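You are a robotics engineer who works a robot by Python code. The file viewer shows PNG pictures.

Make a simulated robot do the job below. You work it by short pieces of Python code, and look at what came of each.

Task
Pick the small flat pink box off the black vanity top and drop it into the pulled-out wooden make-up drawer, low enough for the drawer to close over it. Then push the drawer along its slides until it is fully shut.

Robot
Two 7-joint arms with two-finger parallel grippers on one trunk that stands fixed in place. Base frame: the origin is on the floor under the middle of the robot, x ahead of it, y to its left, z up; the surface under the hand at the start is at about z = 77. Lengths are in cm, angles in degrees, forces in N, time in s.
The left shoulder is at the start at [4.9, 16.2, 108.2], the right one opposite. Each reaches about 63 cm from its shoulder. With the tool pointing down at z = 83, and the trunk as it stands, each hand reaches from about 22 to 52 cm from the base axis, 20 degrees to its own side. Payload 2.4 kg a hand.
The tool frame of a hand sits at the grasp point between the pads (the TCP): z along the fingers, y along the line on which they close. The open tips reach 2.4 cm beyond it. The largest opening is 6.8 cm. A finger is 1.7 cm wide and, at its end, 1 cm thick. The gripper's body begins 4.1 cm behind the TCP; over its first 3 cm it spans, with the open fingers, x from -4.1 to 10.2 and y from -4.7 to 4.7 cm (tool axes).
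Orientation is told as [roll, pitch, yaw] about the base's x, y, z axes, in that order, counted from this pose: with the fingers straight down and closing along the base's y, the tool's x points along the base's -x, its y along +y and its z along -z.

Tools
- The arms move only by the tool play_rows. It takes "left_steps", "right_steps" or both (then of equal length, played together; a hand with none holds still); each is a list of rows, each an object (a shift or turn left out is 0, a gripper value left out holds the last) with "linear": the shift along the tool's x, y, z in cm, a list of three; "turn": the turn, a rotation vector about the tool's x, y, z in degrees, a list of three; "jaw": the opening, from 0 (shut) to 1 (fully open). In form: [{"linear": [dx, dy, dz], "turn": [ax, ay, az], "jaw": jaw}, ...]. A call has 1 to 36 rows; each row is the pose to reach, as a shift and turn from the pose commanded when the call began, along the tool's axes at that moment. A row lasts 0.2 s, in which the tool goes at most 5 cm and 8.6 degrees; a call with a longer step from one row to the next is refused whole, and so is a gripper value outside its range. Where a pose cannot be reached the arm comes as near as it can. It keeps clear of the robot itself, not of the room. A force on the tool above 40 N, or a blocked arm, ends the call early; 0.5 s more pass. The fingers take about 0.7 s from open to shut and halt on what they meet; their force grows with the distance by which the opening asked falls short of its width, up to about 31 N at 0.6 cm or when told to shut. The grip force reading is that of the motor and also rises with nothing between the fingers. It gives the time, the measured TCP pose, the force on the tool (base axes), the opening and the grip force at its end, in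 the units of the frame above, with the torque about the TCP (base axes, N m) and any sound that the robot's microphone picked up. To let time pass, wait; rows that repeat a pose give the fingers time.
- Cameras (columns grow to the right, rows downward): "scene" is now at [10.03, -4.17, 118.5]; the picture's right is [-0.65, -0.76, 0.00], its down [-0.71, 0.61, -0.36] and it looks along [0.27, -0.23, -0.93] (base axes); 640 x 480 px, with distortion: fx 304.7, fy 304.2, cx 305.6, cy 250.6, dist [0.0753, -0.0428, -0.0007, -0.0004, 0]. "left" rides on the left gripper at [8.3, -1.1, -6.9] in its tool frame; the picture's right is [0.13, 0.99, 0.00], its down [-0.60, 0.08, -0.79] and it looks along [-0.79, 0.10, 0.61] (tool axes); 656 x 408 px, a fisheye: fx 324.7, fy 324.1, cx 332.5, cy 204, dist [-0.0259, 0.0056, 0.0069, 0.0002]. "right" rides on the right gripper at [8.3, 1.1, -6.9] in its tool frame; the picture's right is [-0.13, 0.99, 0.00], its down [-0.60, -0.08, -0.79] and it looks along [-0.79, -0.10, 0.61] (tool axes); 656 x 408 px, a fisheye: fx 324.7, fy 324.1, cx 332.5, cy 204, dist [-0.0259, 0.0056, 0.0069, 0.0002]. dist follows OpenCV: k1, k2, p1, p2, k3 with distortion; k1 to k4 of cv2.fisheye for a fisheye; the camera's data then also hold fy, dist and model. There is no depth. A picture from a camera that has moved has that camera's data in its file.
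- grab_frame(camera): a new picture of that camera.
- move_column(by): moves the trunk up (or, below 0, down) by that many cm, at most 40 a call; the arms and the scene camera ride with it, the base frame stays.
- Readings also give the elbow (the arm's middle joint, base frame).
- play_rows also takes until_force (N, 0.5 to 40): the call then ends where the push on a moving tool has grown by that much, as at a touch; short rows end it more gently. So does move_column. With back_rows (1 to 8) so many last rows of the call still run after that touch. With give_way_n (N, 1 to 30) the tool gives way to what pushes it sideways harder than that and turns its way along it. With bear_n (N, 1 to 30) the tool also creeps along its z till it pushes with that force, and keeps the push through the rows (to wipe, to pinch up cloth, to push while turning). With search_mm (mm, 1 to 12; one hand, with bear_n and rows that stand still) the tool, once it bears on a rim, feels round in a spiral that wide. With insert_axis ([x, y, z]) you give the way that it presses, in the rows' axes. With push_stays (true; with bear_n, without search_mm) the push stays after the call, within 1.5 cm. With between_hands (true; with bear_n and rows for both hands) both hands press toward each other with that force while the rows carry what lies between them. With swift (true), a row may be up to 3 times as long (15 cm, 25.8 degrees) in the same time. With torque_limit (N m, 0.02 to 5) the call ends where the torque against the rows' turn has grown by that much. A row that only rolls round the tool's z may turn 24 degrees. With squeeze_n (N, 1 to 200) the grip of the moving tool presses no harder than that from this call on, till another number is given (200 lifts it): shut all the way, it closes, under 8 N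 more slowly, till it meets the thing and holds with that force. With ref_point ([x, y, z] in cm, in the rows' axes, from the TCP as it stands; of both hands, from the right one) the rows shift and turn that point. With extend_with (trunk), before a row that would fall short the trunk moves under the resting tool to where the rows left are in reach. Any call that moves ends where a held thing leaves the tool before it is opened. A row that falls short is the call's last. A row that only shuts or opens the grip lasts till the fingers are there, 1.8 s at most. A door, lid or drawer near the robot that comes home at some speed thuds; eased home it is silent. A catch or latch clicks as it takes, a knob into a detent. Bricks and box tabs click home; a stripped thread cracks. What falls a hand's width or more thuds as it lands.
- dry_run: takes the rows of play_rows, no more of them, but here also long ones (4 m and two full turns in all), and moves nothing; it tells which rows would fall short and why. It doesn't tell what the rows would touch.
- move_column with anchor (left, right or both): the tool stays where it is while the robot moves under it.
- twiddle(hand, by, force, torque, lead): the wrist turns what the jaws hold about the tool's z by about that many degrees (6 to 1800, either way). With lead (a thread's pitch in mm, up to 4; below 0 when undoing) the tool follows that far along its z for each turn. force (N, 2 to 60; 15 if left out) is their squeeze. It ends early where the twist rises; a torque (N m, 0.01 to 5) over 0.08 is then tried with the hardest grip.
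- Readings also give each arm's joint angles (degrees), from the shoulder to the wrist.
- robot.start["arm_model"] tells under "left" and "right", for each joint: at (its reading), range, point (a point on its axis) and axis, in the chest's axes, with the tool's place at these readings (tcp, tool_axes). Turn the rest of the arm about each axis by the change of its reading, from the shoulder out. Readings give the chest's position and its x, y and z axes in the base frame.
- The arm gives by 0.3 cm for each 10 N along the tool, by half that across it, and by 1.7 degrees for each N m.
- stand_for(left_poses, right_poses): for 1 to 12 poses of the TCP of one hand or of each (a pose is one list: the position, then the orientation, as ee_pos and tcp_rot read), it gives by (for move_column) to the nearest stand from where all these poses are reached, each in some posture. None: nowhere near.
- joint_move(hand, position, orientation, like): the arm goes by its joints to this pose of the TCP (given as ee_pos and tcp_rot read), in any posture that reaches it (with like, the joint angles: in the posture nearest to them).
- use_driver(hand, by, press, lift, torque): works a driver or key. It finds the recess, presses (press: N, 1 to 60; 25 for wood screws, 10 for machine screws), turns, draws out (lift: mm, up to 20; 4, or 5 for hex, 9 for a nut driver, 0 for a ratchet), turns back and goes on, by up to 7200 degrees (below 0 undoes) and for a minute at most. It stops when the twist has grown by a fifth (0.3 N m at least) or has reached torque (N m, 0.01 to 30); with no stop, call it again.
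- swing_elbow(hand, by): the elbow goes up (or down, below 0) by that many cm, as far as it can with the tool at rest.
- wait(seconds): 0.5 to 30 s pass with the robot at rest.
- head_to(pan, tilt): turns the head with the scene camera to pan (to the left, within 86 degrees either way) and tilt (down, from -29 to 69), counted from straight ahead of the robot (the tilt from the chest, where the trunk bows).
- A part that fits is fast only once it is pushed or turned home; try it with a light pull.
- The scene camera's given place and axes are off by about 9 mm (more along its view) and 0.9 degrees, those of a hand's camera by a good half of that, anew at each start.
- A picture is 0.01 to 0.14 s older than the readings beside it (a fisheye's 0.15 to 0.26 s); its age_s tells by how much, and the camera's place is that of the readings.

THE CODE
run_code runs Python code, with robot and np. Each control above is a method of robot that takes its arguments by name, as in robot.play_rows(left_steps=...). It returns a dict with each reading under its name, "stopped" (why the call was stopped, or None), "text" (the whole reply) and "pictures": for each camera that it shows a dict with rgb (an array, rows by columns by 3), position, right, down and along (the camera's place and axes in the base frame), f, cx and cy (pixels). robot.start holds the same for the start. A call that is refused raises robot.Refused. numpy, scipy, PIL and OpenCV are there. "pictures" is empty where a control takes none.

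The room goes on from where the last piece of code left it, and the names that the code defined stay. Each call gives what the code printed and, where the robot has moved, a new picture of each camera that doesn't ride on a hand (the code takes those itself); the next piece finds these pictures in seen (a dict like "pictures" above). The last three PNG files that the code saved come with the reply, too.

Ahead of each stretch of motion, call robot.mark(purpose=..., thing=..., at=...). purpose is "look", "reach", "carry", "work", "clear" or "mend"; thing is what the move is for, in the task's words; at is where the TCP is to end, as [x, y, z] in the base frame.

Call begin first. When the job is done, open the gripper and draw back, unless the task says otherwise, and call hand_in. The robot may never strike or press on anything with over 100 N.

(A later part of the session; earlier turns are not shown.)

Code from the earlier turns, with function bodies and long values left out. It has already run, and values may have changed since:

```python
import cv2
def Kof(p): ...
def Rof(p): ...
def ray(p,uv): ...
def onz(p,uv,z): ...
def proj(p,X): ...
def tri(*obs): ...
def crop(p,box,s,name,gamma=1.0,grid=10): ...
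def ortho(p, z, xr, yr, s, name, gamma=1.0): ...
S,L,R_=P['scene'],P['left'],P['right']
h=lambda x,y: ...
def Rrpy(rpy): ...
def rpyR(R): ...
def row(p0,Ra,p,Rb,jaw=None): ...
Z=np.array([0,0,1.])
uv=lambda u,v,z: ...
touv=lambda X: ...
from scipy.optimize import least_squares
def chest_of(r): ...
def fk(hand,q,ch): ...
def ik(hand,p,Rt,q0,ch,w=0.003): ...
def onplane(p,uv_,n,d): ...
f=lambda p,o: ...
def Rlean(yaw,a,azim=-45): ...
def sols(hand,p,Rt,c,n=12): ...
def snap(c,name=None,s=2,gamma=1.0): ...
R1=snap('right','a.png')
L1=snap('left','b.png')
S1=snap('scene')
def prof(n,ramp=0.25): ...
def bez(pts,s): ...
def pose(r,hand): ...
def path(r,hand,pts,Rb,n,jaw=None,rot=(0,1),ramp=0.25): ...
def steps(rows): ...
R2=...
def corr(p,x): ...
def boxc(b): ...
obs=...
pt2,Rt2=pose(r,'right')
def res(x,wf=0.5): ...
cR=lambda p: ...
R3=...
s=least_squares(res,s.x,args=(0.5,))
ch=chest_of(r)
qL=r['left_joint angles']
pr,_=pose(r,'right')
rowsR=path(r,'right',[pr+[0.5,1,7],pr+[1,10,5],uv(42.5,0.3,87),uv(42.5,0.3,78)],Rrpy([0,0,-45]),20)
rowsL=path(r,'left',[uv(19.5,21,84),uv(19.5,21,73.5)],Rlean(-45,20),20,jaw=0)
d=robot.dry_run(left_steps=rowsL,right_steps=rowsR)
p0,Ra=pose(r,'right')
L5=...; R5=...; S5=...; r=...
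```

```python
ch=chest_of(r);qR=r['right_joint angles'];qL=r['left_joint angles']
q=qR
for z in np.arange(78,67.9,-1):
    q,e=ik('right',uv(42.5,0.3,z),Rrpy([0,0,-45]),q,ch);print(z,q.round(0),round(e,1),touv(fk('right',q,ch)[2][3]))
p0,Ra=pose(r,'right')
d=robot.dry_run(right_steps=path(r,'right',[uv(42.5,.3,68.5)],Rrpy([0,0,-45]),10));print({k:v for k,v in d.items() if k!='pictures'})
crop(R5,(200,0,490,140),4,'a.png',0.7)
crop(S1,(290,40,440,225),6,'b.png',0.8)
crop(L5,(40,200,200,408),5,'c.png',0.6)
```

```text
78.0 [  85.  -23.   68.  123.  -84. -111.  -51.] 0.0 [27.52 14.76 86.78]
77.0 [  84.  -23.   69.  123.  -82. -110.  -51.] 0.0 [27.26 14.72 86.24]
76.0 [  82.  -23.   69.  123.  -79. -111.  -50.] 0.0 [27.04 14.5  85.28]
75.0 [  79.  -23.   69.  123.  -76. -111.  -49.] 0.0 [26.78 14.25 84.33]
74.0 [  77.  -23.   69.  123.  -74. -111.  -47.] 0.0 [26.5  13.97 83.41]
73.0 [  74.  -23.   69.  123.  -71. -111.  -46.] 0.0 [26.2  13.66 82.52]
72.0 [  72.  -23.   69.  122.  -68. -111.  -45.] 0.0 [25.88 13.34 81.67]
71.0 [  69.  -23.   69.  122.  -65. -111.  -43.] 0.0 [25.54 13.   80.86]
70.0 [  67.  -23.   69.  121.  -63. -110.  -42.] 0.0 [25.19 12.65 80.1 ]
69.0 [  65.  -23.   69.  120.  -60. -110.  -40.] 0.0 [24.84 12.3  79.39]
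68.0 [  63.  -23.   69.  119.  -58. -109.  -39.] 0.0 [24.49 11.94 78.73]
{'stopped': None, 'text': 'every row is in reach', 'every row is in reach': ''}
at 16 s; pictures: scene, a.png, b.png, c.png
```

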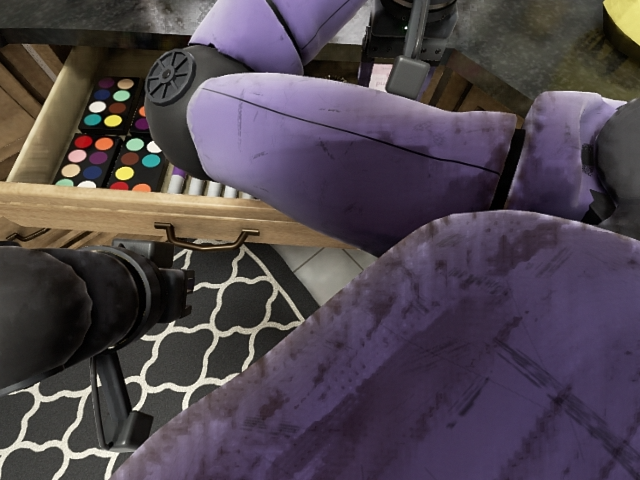

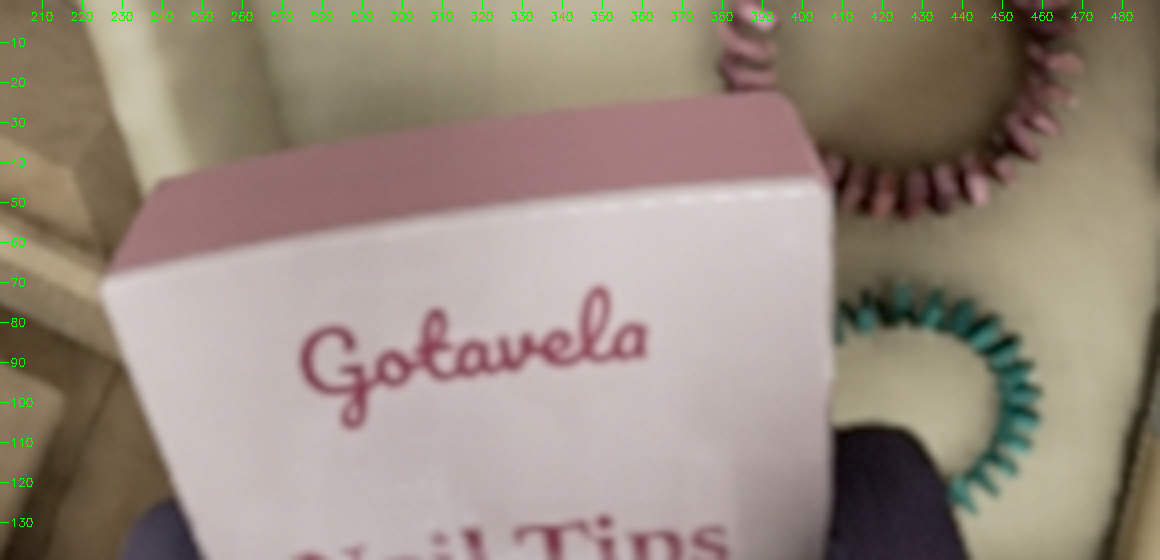

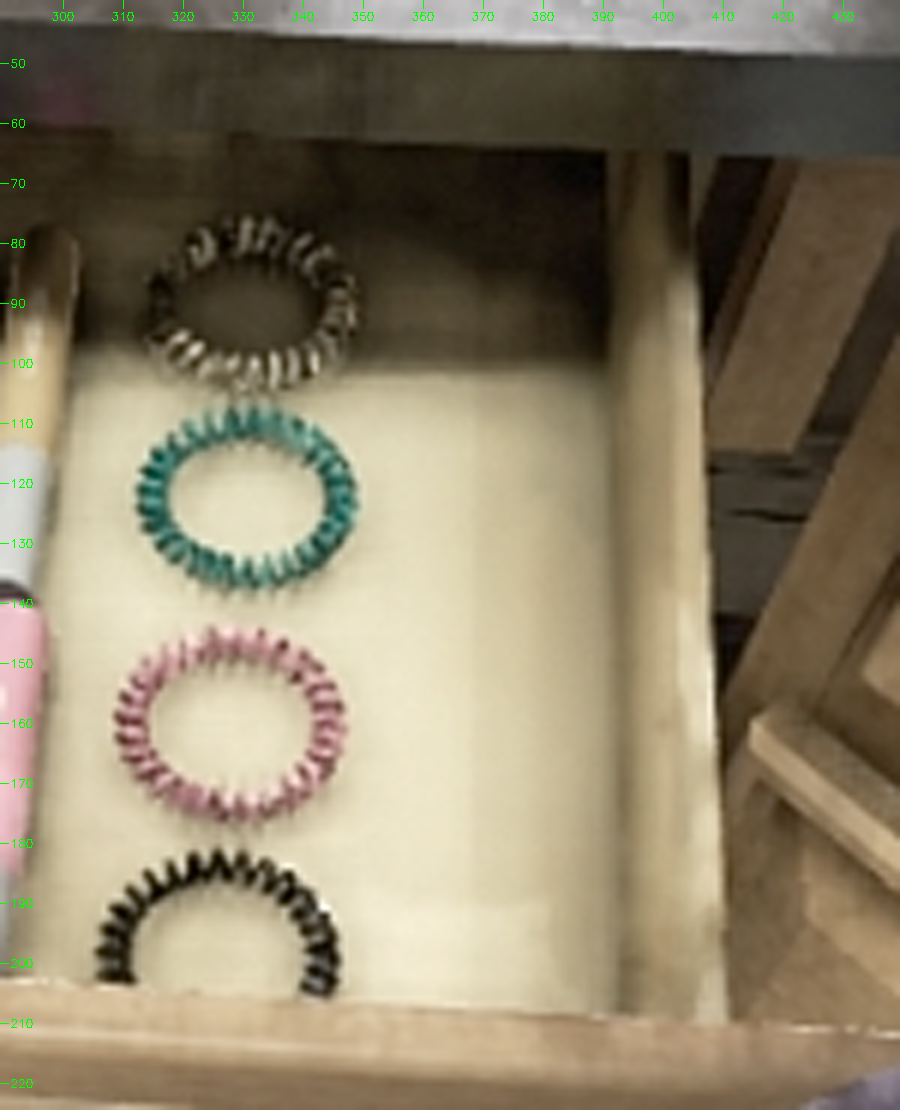

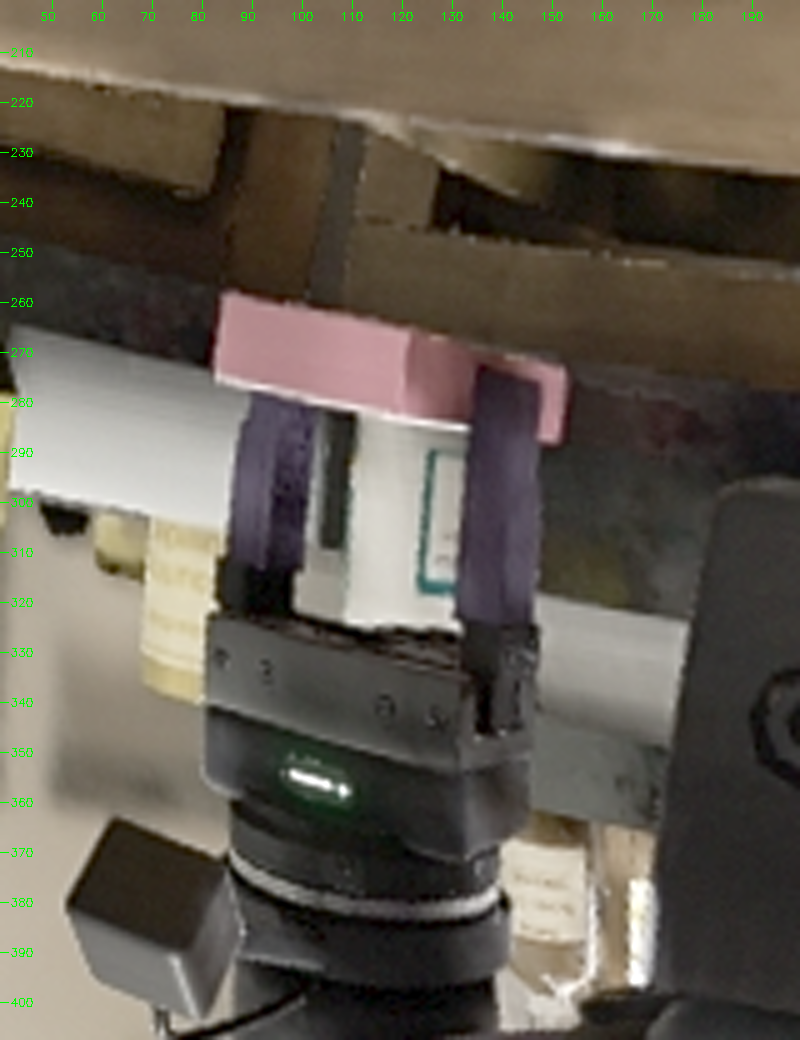

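```python
views={'S':(S,'s'),'S1':(S1,'s'),'S5':(S5,'s'),'L':(L,'l'),'L1':(L1,'l'),'L5':(L5,'l'),'R':(R_,'r'),'R1':(R1,'r'),'R2':(R2,'r'),'R3':(R3,'r'),'R5':(R5,'r')}
def blob(v,a):
    im=views[v][0]['rgb'].astype(float);x,y=int(round(a[0])),int(round(a[1]));w=14
    sub=im[y-w:y+w+1,x-w:x+w+1];c=im[y-1:y+2,x-1:x+2].mean((0,1))
    m=(np.linalg.norm(sub-c,axis=2)<0.35*np.linalg.norm(c)).astype(np.uint8);n,lab=cv2.connectedComponents(m,connectivity=4)
    yy,xx=np.nonzero(lab==lab[w,w]);b=(xx.mean()+x-w,yy.mean()+y-w)
    return b if np.hypot(b[0]-a[0],b[1]-a[1])<1.5 else a
PT={'teal':{'S':(313.2,167.2),'S1':(330.8,122.3),'L':h(308,61),'L1':h(217,151)},
'pink':{'S':(310.5,197),'S1':(328,160.3),'L1':h(264,78),'R':(460.7,86.5),'R1':h(988,299)},
'black':{'S':(308.3,227),'R':(491.3,61),'R1':h(1069,241)},
'hL':{'S':(183.5,249),'S1':(153.5,226),'L1':h(675,187),'L5':h(858,344),'R1':h(1259,381)},
'hR':{'S':(257.5,254),'S1':(258.5,233),'L1':h(510,22),'L5':h(446,306)},
'pen':{'S':(287,162),'S1':(294,113.5),'L1':h(274,211),'R5':h(998,222),'L':h(349,110)},
}
dots={'dteal':{'S':h(356,398),'L':h(599,183),'L1':h(582,299),'R':h(1084,311),'R1':h(1140,431),'S5':(151,160)},
'dyel':{'S':h(319,418),'L':h(644,192),'L1':h(639,308),'R':h(1108,314),'R1':h(1168,429),'S5':(124,173)},
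'dyel2':{'S':h(297,336),'L':h(597,270),'L1':h(584,391),'R':h(1055,373),'R1':h(1103,488),'S5':(114,120)},
'dyel3':{'S':h(387,282),'R5':h(1283,286)},
'dred':{'S':h(255,369),'L':h(654,269),'L1':h(650,390),'R':h(1094,367),'R1':h(1146,479),'S5':(82,142)}}
for k,o in dots.items():PT[k]={v:blob(v,a) for v,a in o.items()}
pL0,RL0=pose(robot.start,'left')
def solveBA(x=None):
    names=list(PT);vs=list(views)
    def unpack(x):
        M={'r':x[:6],'l':x[20:26],'s':x[26:32]};X=x[32:32+3*len(names)].reshape(-1,3);D=x[32+3*len(names):].reshape(-1,6)
        return M,X,D,{v:corr(views[v][0],M[views[v][1]]+D[i]) for i,v in enumerate(vs)}
    def rs(x):
        M,X,D,C=unpack(x)
        out=[M['r']/[.35,.35,.5,.5,.5,.5],M['l']/[.35,.35,.5,.5,.5,.5],M['s']/[.5,.5,.9,.8,.8,.8],(D/[.06,.06,.06,.2,.2,.2]).ravel()]
        B=boxc(x[6:13])
        for v,o in list(zip(['R','R1','R2','R3'],[o for _,o in obs]))+[('S',{0:(440.5,64.7),1:(447.8,85.6),5:(444,94)})]:
            out.append((proj(C[v],B[list(o)])-np.array(list(o.values()))).ravel())
        for v in vs:
            id_=[i for i,n in enumerate(names) if v in PT[n]]
            if id_: out.append((proj(C[v],X[id_])-np.array([PT[names[i]][v] for i in id_])).ravel())
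        hw=x[13];tz=x[18];xo=x[19];sx,sz,y1,y2=x[14:18]
        F=np.array([[xo+hw,-3.4,tz],[xo-hw,-3.4,tz],[xo+hw,3.4,tz],[xo-hw,3.4,tz],[sx,-y2,sz],[sx,-y1,sz],[sx,y1,sz],[sx,y2,sz]])
        out.append(0.4*(proj(corr(R2,M['r']),pt2+F@Rt2.T)-np.array([(234,125.5),(249,154),(429.3,105),(427.3,136),h(357,636),h(470,643),h(815,635),h(957,619)])).ravel())
        out.append(0.4*(proj(corr(L,M['l']),pL0+F@RL0.T)-np.array([h(485,243),h(491,305),h(884,286),h(855,345),h(405,690),h(551,707),h(891,706),h(1000,693)])).ravel())
        out.append([(hw-.85)/.1,(tz-2.4)/.1,xo/.1,(x[8]-x[12]-77)/.5])
        return np.concatenate(out)
    x=np.r_[s.x,np.zeros(12),np.concatenate([tri(*[(views[v][0],a) for v,a in PT[n].items()])[0] for n in names]),np.zeros(6*len(vs))]
    o=least_squares(rs,x,loss='soft_l1');M,X,D,C=unpack(o.x)
    print(M,o.x[6:20],'max res',np.abs(o.fun).max(),'rms',o.fun.std())
    for n,p in zip(names,X):print(n,touv(p))
    return M,C
M,C=solveBA()
for z in (64.5,65,65.5):print(z,'floor edge S1',touv(onz(C['S1'],(392,130),z)),touv(onz(C['S1'],(392.5,200),z)),'R5',touv(onz(C['R5'],(267,20),z)),'ring R5',touv(onz(C['R5'],(380,16),z+.3)),'S1',touv(onz(C['S1'],(347.5,160),z+.3)))
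for z in (70,70.5,71,71.5):print(z,'wall outer S1',touv(onz(C['S1'],(408.7,150),z)),'R5',touv(onz(C['R5'],(226.5,20),z)),'inner R5',touv(onz(C['R5'],(241,20),z)),'inner S1',touv(onz(C['S1'],(403,150),z)),'R',touv(onz(C['R'],(415,72),z)))
for z in (73,74,74.5,75):print(z,'front top inner S1',touv(onz(C['S1'],(350,206.5),z)),'L5',touv(onz(C['L5'],(160,230),z)),'R',touv(onz(C['R'],(519,41),z)))
print('counter edge',[touv(onz(C['R5'],h(*a),77)) for a in [(510,530),(840,509),(1300,440)]],touv(onz(C['S1'],(400,48.5),77)))
```

```text
{'r': array([ 0.32,  0.39,  0.97,  0.26, -0.64,  0.07]), 'l': array([-0.29, -0.34,  1.17,  0.45, -0.07,  0.04]), 's': array([-0.65,  0.32, -0.03,  0.11, -0.08,  0.18])} [ 28.76 -56.82  78.4   55.08   8.06   5.05   1.77   0.75   1.97  -4.96
   1.54   2.81   2.37   0.11] max res 5.813934224934712 rms 0.6827116033519279
teal [49.09  6.15 64.89]
pink [42.12  6.21 64.61]
black [35.42  6.23 64.58]
hL [27.72 27.64 68.09]
hR [27.89 14.78 67.92]
pen [49.31 12.02 66.04]
dteal [39.32 32.34 65.19]
dyel [36.92 35.58 65.07]
dyel2 [46.29 40.02 64.95]
dyel3 [53.35 31.98 65.5 ]
dred [41.76 42.92 65.23]
64.5 floor edge S1 [48.59 -3.58 64.5 ] [35.93 -3.4  64.5 ] R5 [41.5  -3.45 64.5 ] ring R5 [42.21  3.55 64.8 ] S1 [42.23  3.29 64.8 ]
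65 floor edge S1 [48.12 -3.43 65.  ] [35.63 -3.26 65.  ] R5 [41.34 -3.32 65.  ] ring R5 [42.03  3.5  65.3 ] S1 [41.85  3.34 65.3 ]
65.5 floor edge S1 [47.65 -3.29 65.5 ] [35.33 -3.12 65.5 ] R5 [41.19 -3.2  65.5 ] ring R5 [41.86  3.45 65.8 ] S1 [41.46  3.4  65.8 ]
70 wall outer S1 [40.28 -4.13 70.  ] R5 [39.31 -3.91 70.  ] inner R5 [39.5  -3.23 70.  ] inner S1 [40.23 -3.39 70.  ] R [44.14 -4.15 70.  ]
70.5 wall outer S1 [39.86 -3.96 70.5 ] R5 [39.17 -3.71 70.5 ] inner R5 [39.36 -3.06 70.5 ] inner S1 [39.81 -3.23 70.5 ] R [44.01 -4.43 70.5 ]
71 wall outer S1 [39.44 -3.79 71.  ] R5 [39.04 -3.52 71.  ] inner R5 [39.21 -2.89 71.  ] inner S1 [39.39 -3.07 71.  ] R [43.88 -4.7  71.  ]
71.5 wall outer S1 [39.02 -3.61 71.5 ] R5 [38.9  -3.33 71.5 ] inner R5 [39.07 -2.72 71.5 ] inner S1 [38.98 -2.9  71.5 ] R [43.75 -4.98 71.5 ]
73 front top inner S1 [29.6   3.72 73.  ] L5 [28.2  11.53 73.  ] R [30.6   0.49 73.  ]
74 front top inner S1 [29.03  3.84 74.  ] L5 [22.88 13.98 74.  ] R [30.71 -0.24 74.  ]
74.5 front top inner S1 [28.75  3.9  74.5 ] L5 [20.23 15.21 74.5 ] R [30.76 -0.6  74.5 ]
75 front top inner S1 [28.46  3.96 75.  ] L5 [17.57 16.43 75.  ] R [30.82 -0.96 75.  ]
counter edge [array([49.41, -4.46, 77.  ]), array([49.43,  3.94, 77.  ]), array([49.3 , 20.23, 77.  ])] [49.11 -1.19 77.  ]
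at 16 s; pictures: none, as the robot has not moved
```

```python
robot.mark(purpose='carry',thing='small flat pink box',at=uv(43,0.8,68.4).tolist())
rows=path(r,'right',[uv(43,.8,76),uv(43,.8,73.4)],Rrpy([0,0,-45]),6,ramp=.4)
r=robot.play_rows(right_steps=rows);print(r['text'])
R6=snap('right','a.png',gamma=.8);L6=snap('left','b.png',gamma=.8)
print(touv(pose(r,'right')[0]),touv(np.array(r['right_elbow'])))
c6=corr(R6,M['r'])
print('wall inner top',proj(c6,[uv(u,-3.3,70) for u in (37,38,39)])*2,'floor edge',proj(c6,[uv(u,-3.4,64.5) for u in (39,40)])*2,'ring',proj(c6,[uv(42.1,9,64.7)])*2)
```

```text
time_s: 17.4
left_ee_pos: [28.41, 1.2, 73.44]
left_tcp_rot: [-0.3, -20.2, -45.0]
left_wrist_force: [0.3, 0.6, 0.3]
left_ft_torque: [0.0, -0.02, -0.02]
left_opening: 0.02
left_gripper_force: 24.1
left_joint angles: [93.8, 33.0, -93.0, 142.0, 60.2, -82.5, 65.1]
left_elbow: [28.78, 26.89, 89.18]
right_ee_pos: [31.11, -29.63, 73.44]
right_tcp_rot: [0.1, 0.1, -44.9]
right_wrist_force: [0.0, -0.5, -0.3]
right_ft_torque: [0.0, 0.02, -0.02]
right_opening: 4.89
right_gripper_force: 9.9
right_joint angles: [74.3, -23.4, 67.4, 122.6, -71.4, -112.0, -45.3]
right_elbow: [28.57, -9.28, 82.84]
right joints allow a turn about the tool's z of: [210.0, -130.0]
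trunk travel left (down, up): [-14.7, 70.3]
chest position: [6.22, 0.08, 93.36]
chest axes: [[0.9718, 0.0001, -0.2359], [0.0, 1.0, 0.0002], [0.2359, -0.0002, 0.9718]]
head pan, tilt: [-40.7, 68.8]
[42.95  1.05 73.44] [26.76 13.64 82.84]
wall inner top [[337.86 -10.15]
 [357.01  40.55]
 [376.16  89.32]] floor edge [[455.1    0.9 ]
 [465.79  35.63]] ring [[961.69  67.4 ]]
at 17 s; pictures: scene, a.png, b.png
```

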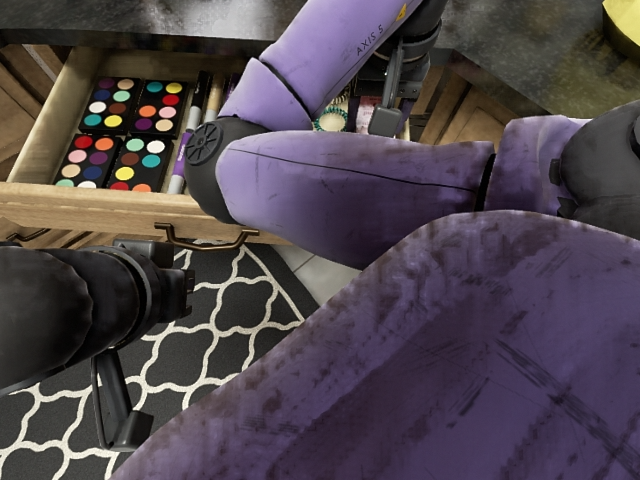

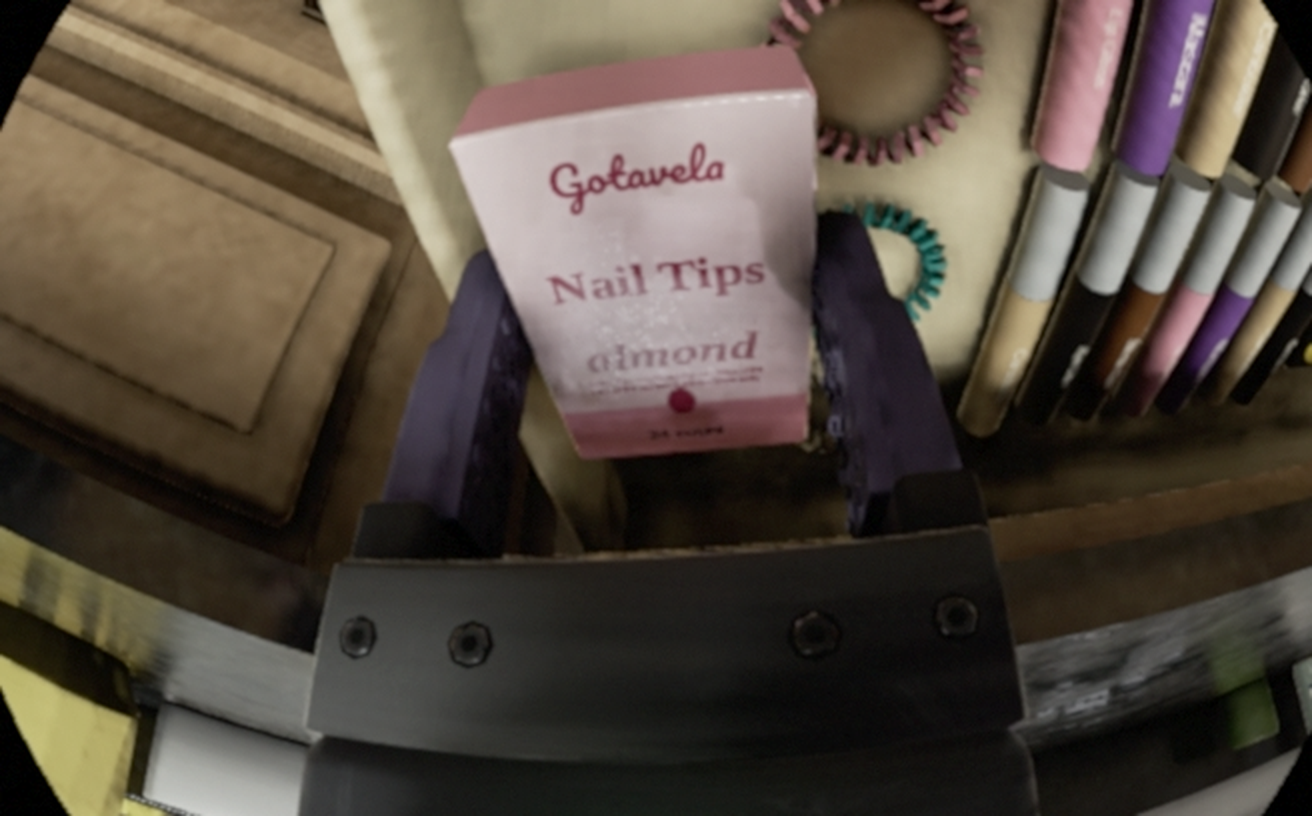

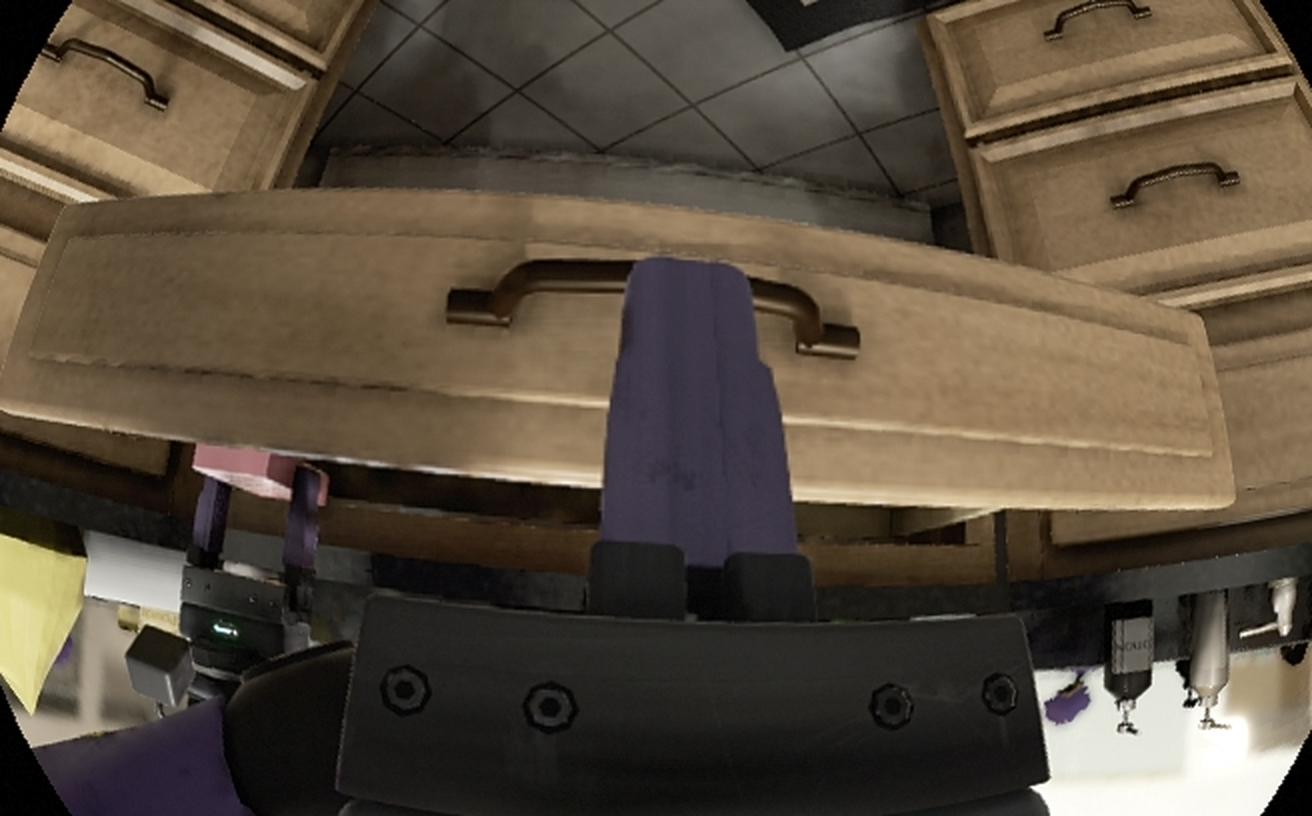

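```python
cl=corr(L6,M['l']);E=np.array(r['right_elbow'])
for a in [(340,643),(290,660),(240,688),(100,730)]:
    o,d_=ray(cl,h(*a));t=(E-o)@d_;print(a,touv(o+t*d_),np.linalg.norm(o+t*d_-E).round(1))
print('wall',[touv(onz(c6,h(*a),70)) for a in [(350,70),(420,245),(570,530)]],'floor edge',touv(onz(c6,h(472,45),64.5)),'ring',touv(onz(c6,h(768,30),64.8)),touv(onz(c6,h(983,55),64.8)))
rows=path(r,'right',[uv(42.95,.9,68.5)],Rrpy([0,0,-45]),11,ramp=.2)
r=robot.play_rows(right_steps=rows,until_force=4);print(r['text'])
R7=snap('right','a.png',gamma=.8);L7=snap('left','b.png',gamma=.8)
print(touv(pose(r,'right')[0]),touv(np.array(r['right_elbow'])))
```

```text
(340, 643) [27.1  13.25 78.03] 4.8
(290, 660) [26.58 12.   78.7 ] 4.5
(240, 688) [25.86 10.87 79.65] 4.3
(100, 730) [22.8   8.5  81.04] 6.7
wall [array([38.48, -3.64, 70.  ]), array([42.52, -3.78, 70.  ]), array([54.83, -3.73, 70.  ])] floor edge [40.28 -3.33 64.5 ] ring [40.96  3.9  64.8 ] [41.65  9.52 64.8 ]
time_s: 20.0
left_ee_pos: [28.41, 1.19, 73.44]
left_tcp_rot: [-0.3, -20.2, -45.0]
left_wrist_force: [-1.2, -0.1, 0.2]
left_ft_torque: [0.0, -0.01, 0.02]
left_opening: 0.02
left_gripper_force: 23.4
left_joint angles: [93.7, 33.0, -93.1, 141.9, 60.2, -82.4, 65.1]
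left_elbow: [28.78, 26.89, 89.18]
right_ee_pos: [31.0, -30.02, 68.43]
right_tcp_rot: [0.1, 0.2, -44.9]
right_wrist_force: [0.0, 0.1, -0.7]
right_ft_torque: [0.01, 0.0, 0.0]
right_opening: 4.89
right_gripper_force: 10.5
right_joint angles: [65.0, -23.5, 69.7, 119.4, -59.6, -108.5, -39.6]
right_elbow: [26.03, -8.95, 79.5]
right joints allow a turn about the tool's z of: [210.0, -130.0]
trunk travel left (down, up): [-14.7, 70.3]
chest position: [6.24, 0.03, 93.45]
chest axes: [[0.9718, 0.0001, -0.2356], [0.0, 1.0, 0.0002], [0.2356, -0.0002, 0.9718]]
head pan, tilt: [-40.7, 68.8]
[43.15  0.69 68.43] [24.73 12.08 79.5 ]
at 20 s; pictures: scene, a.png, b.png
```

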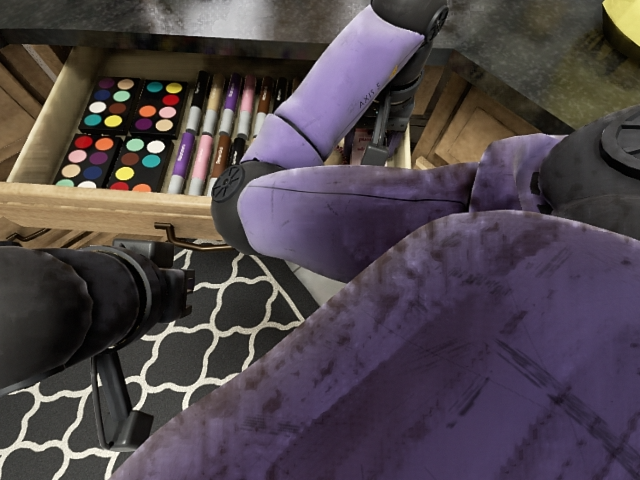

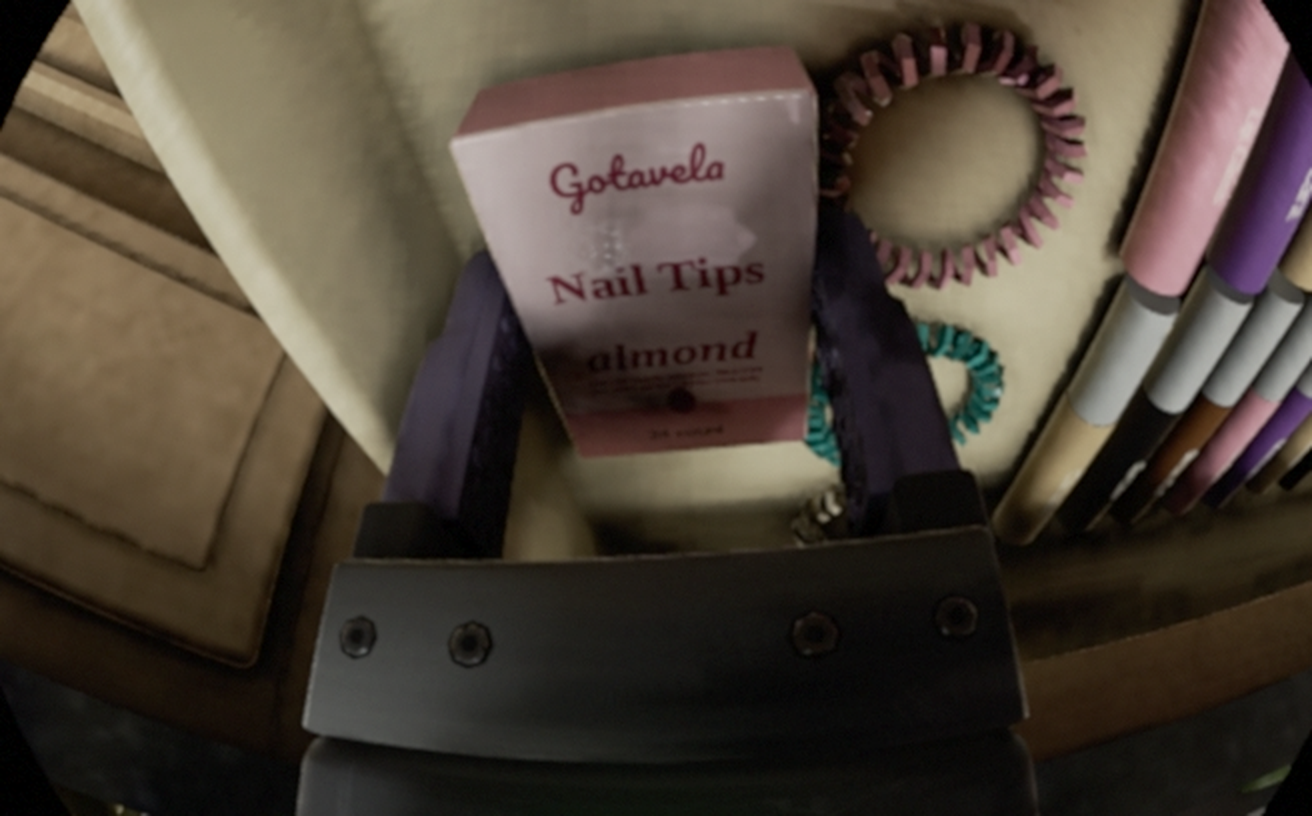

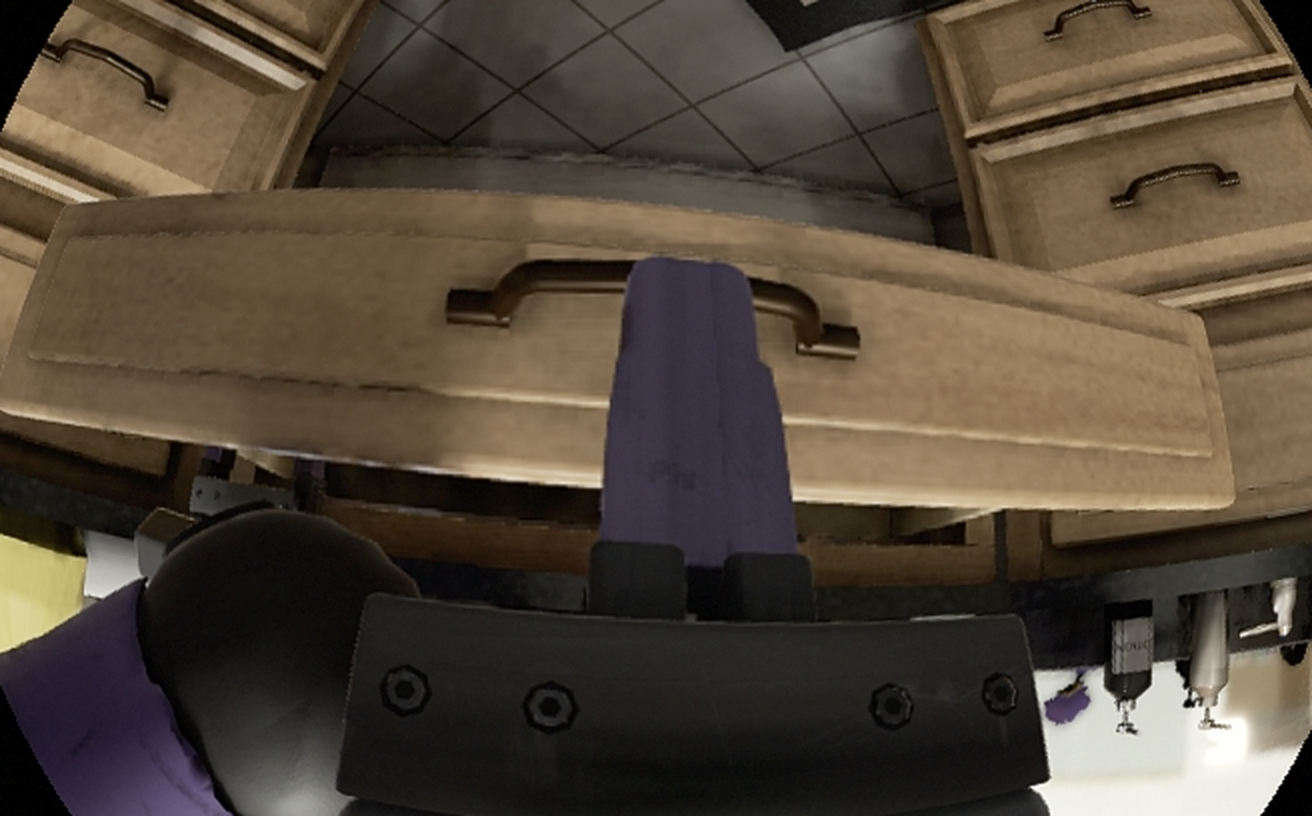

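```python
robot.mark(purpose='clear',thing='small flat pink box',at=[30,-46,86])
r=robot.play_rows(right_steps=[{'jaw':0.82}]);print(r['text'])
R8=snap('right','a.png',gamma=.8)
```

```text
time_s: 20.5
left_ee_pos: [28.41, 1.19, 73.44]
left_tcp_rot: [-0.3, -20.2, -45.0]
left_wrist_force: [0.9, -0.1, 0.4]
left_mean force: [0.16, -0.09, 0.15]
left_ft_torque: [-0.02, 0.02, -0.02]
left_opening: 0.02
left_gripper_force: 23.9
left_joint angles: [93.7, 33.0, -93.1, 141.9, 60.2, -82.4, 65.0]
left_elbow: [28.78, 26.89, 89.18]
right_ee_pos: [31.04, -29.97, 68.44]
right_tcp_rot: [-0.2, -0.2, -44.9]
right_wrist_force: [0.0, 1.0, -0.2]
right_mean force: [0.31, 0.28, -0.12]
right_ft_torque: [-0.02, 0.02, 0.0]
right_opening: 5.6
right_gripper_force: 0.2
right_joint angles: [64.9, -24.0, 69.3, 119.7, -59.8, -108.1, -39.3]
right_elbow: [25.8, -8.55, 79.2]
right joints allow a turn about the tool's z of: [210.0, -130.0]
trunk travel left (down, up): [-14.7, 70.3]
chest position: [6.24, 0.03, 93.45]
chest axes: [[0.9718, 0.0001, -0.2356], [0.0, 1.0, 0.0002], [0.2356, -0.0002, 0.9718]]
head pan, tilt: [-40.7, 68.8]
at 21 s; pictures: scene, a.png
```

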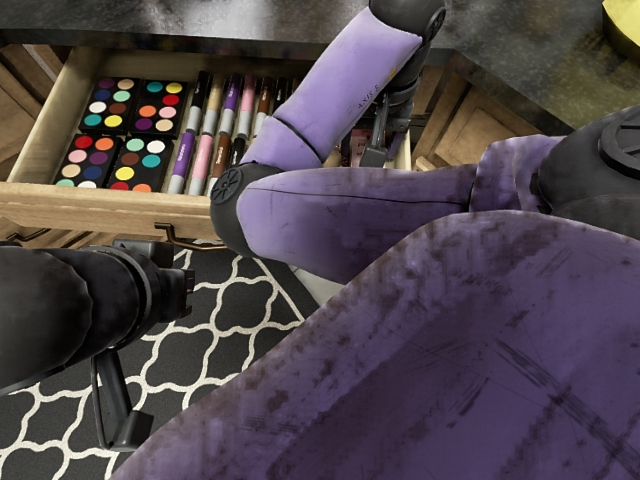

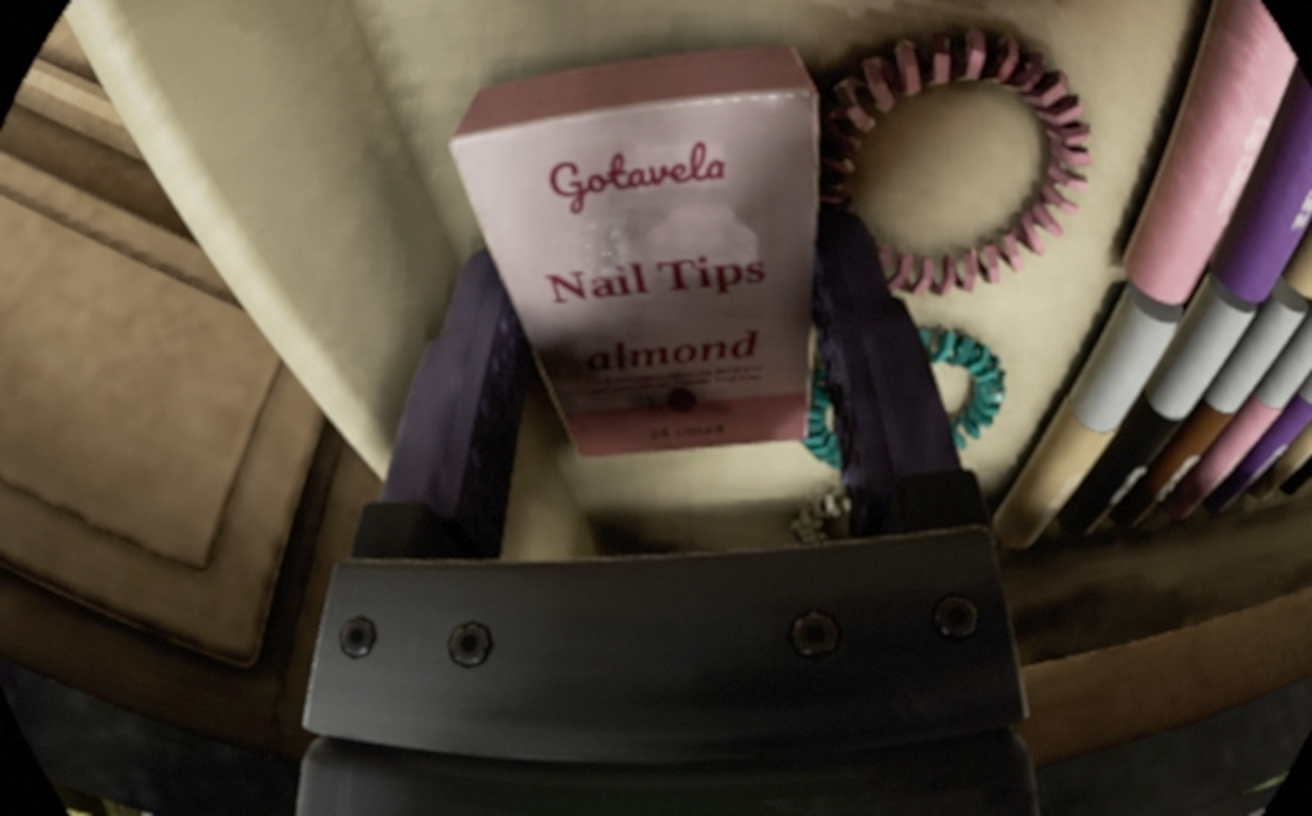

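```python
import time;time.sleep(0.5)
R8=snap('right','a.png',gamma=.8);print(R8['age_s'])
pr,Ra=pose(r,'right');up=uv(42.8,1.0,0)
rowsR=path(r,'right',[up+Z*79,up+Z*86,up+Z*87,[30,-47,87]],Rrpy([0,0,-45]),16)
for x in rowsR:
    p=pr+Ra@x['linear'];x['jaw']=1.0 if p[2]>77 else 0.82;print(touv(p),x['jaw'])
print(steps(rowsR),robot.dry_run(right_steps=rowsR)['text'])
```

```text
0.235
[43.12  0.77 69.07] 0.82
[43.07  0.81 70.78] 0.82
[43.01  0.85 73.2 ] 0.82
[42.96  0.88 75.8 ] 0.82
[42.96  0.86 78.17] 1.0
[43.03  0.77 80.24] 1.0
[43.21  0.55 82.01] 1.0
[43.55  0.17 83.47] 1.0
[44.1  -0.45 84.65] 1.0
[44.92 -1.37 85.55] 1.0
[46.1  -2.69 86.2 ] 1.0
[47.71 -4.49 86.64] 1.0
[49.79 -6.82 86.88] 1.0
[52.02 -9.31 86.98] 1.0
[ 53.78 -11.27  87.  ] 1.0
[ 54.45 -12.02  87.  ] 1.0
(np.float64(3.3432919405878994), np.float64(0.0233452350578758)) every row is in reach
at 21 s; pictures: scene, a.png
```

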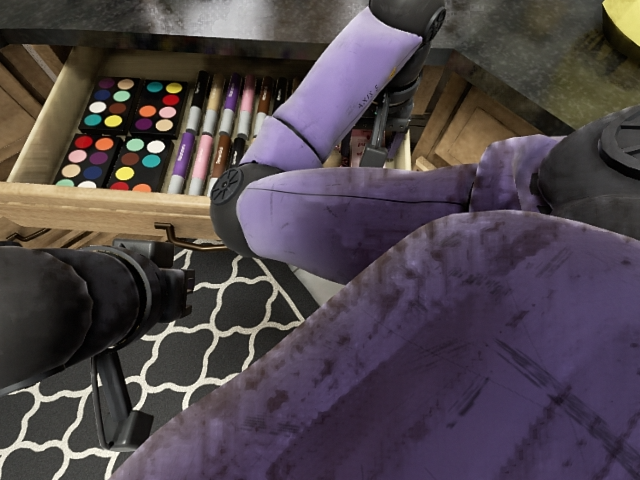

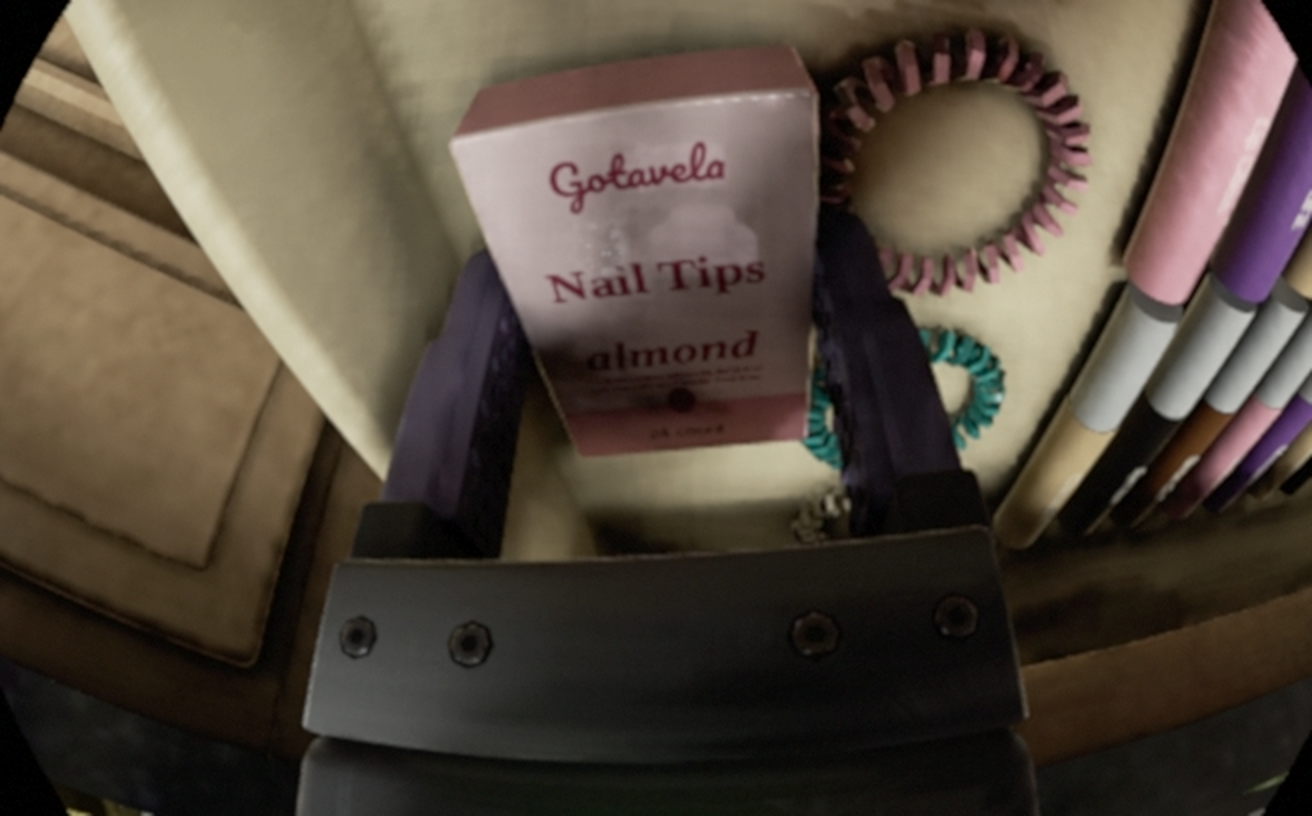

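```python
print('handle apex',touv(onz(C['S1'],(203,249),68)),touv(onz(C['S'],(218,266),68)),touv(onz(C['L1'],h(627,68),68)))
print('frame stile foot',tri((C['S'],(371,158.5)),(C['S1'],(408,114.5))),touv(tri((C['S'],(383.7,159)),(C['S1'],(421.5,115)))[0]))
print('rail lower edge R',[[touv(onz(corr(p,M['r']),h(*a),z))[0] for p,a in [(R5,(1200,398)),(R6,(1200,490)),(R7,(1200,622))]] for z in (70.5,71,71.5)])
def pushpose(uh,a,zh=68.1,d=1.0):
    t=np.radians(a);return uv(uh-1.25*np.cos(t)-d*np.sin(t),21.2,zh-1.25*np.sin(t)+d*np.cos(t))
A=42
pl,Rl=pose(r,'left');PS=pushpose(25.2-1.3,A);print(touv(PS))
rowsL=path(r,'left',[uv(20,21.2,69),PS],Rlean(-45,A),16,rot=(0.15,1))
print(robot.dry_run(left_steps=rowsL,right_steps=rowsR)['text'])
ext=[row(pl,Rl,pushpose(u,A),Rlean(-45,A)) for u in list(np.arange(26,47,2))+[47,48,49,50,51]]
print(len(ext),robot.dry_run(left_steps=rowsL+ext,right_steps=rowsR+[rowsR[-1]]*len(ext))['text'])
```

```text
handle apex [25.13 21.1  68.  ] [25.18 21.19 68.  ] [25.28 20.45 68.  ]
frame stile foot (array([ 33.01, -41.95,  63.57]), [0.26, 0.26]) [54.39 -9.26 62.06]
rail lower edge R [[np.float64(55.77), np.float64(56.21), np.float64(57.48)], [np.float64(55.04), np.float64(55.14), np.float64(55.06)], [np.float64(54.31), np.float64(54.07), np.float64(52.65)]]
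[22.3  21.2  68.01]
every row is in reach
16 left hand would fall short: row 32 (row 32: joint 2 at its end (1 is at the shoulder); short by 0.5 cm and 0.0 degrees; the last pose is in reach with the trunk moved by -10.0 cm; with extend_with the robot looks for a place from which the rows are in reach)
at 21 s; pictures: scene
```

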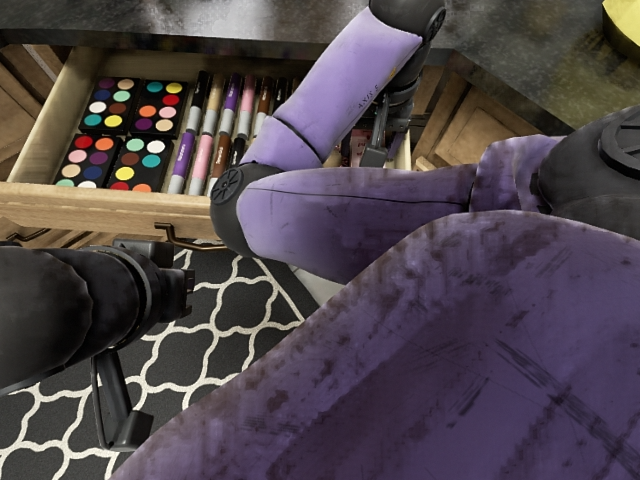

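```python
robot.mark(purpose='clear',thing='small flat pink box',at=[30,-47,87])
r=robot.play_rows(left_steps=rowsL,right_steps=rowsR);print(r['text'])
R9=snap('right','a.png',gamma=.8);L9=snap('left','b.png',gamma=.8);S9=snap('scene')
crop(S9,(290,40,440,225),5,'c.png',0.8)
print(touv(pose(r,'left')[0]))
```

```text
time_s: 24.7
left_ee_pos: [30.91, -0.79, 68.09]
left_tcp_rot: [0.2, -41.7, -45.3]
left_wrist_force: [0.5, 0.7, -0.6]
left_ft_torque: [0.02, -0.02, 0.0]
left_opening: 0.02
left_gripper_force: 24.3
left_joint angles: [76.5, 38.2, -102.7, 138.1, 15.9, -67.4, 66.8]
left_elbow: [25.48, 28.87, 83.18]
right_ee_pos: [30.0, -46.94, 87.0]
right_tcp_rot: [-0.2, -0.1, -44.9]
right_wrist_force: [0.4, 0.1, 0.8]
right_ft_torque: [-0.03, 0.0, -0.01]
right_opening: 6.76
right_gripper_force: 0.1
right_joint angles: [119.0, 15.4, 78.8, 77.7, -103.2, -99.7, -50.8]
right_elbow: [29.05, -25.21, 99.67]
left joints allow a turn about the tool's z of: [290.0, -190.0]
right joints allow a turn about the tool's z of: [220.0, -150.0]
trunk travel left (down, up): [-14.7, 70.3]
chest position: [6.22, -0.03, 93.38]
chest axes: [[0.9718, 0.0003, -0.236], [0.0, 1.0, 0.0014], [0.236, -0.0014, 0.9717]]
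head pan, tilt: [-40.7, 68.8]
[22.42 21.3  68.09]
at 25 s; pictures: scene, a.png, b.png, c.png
```

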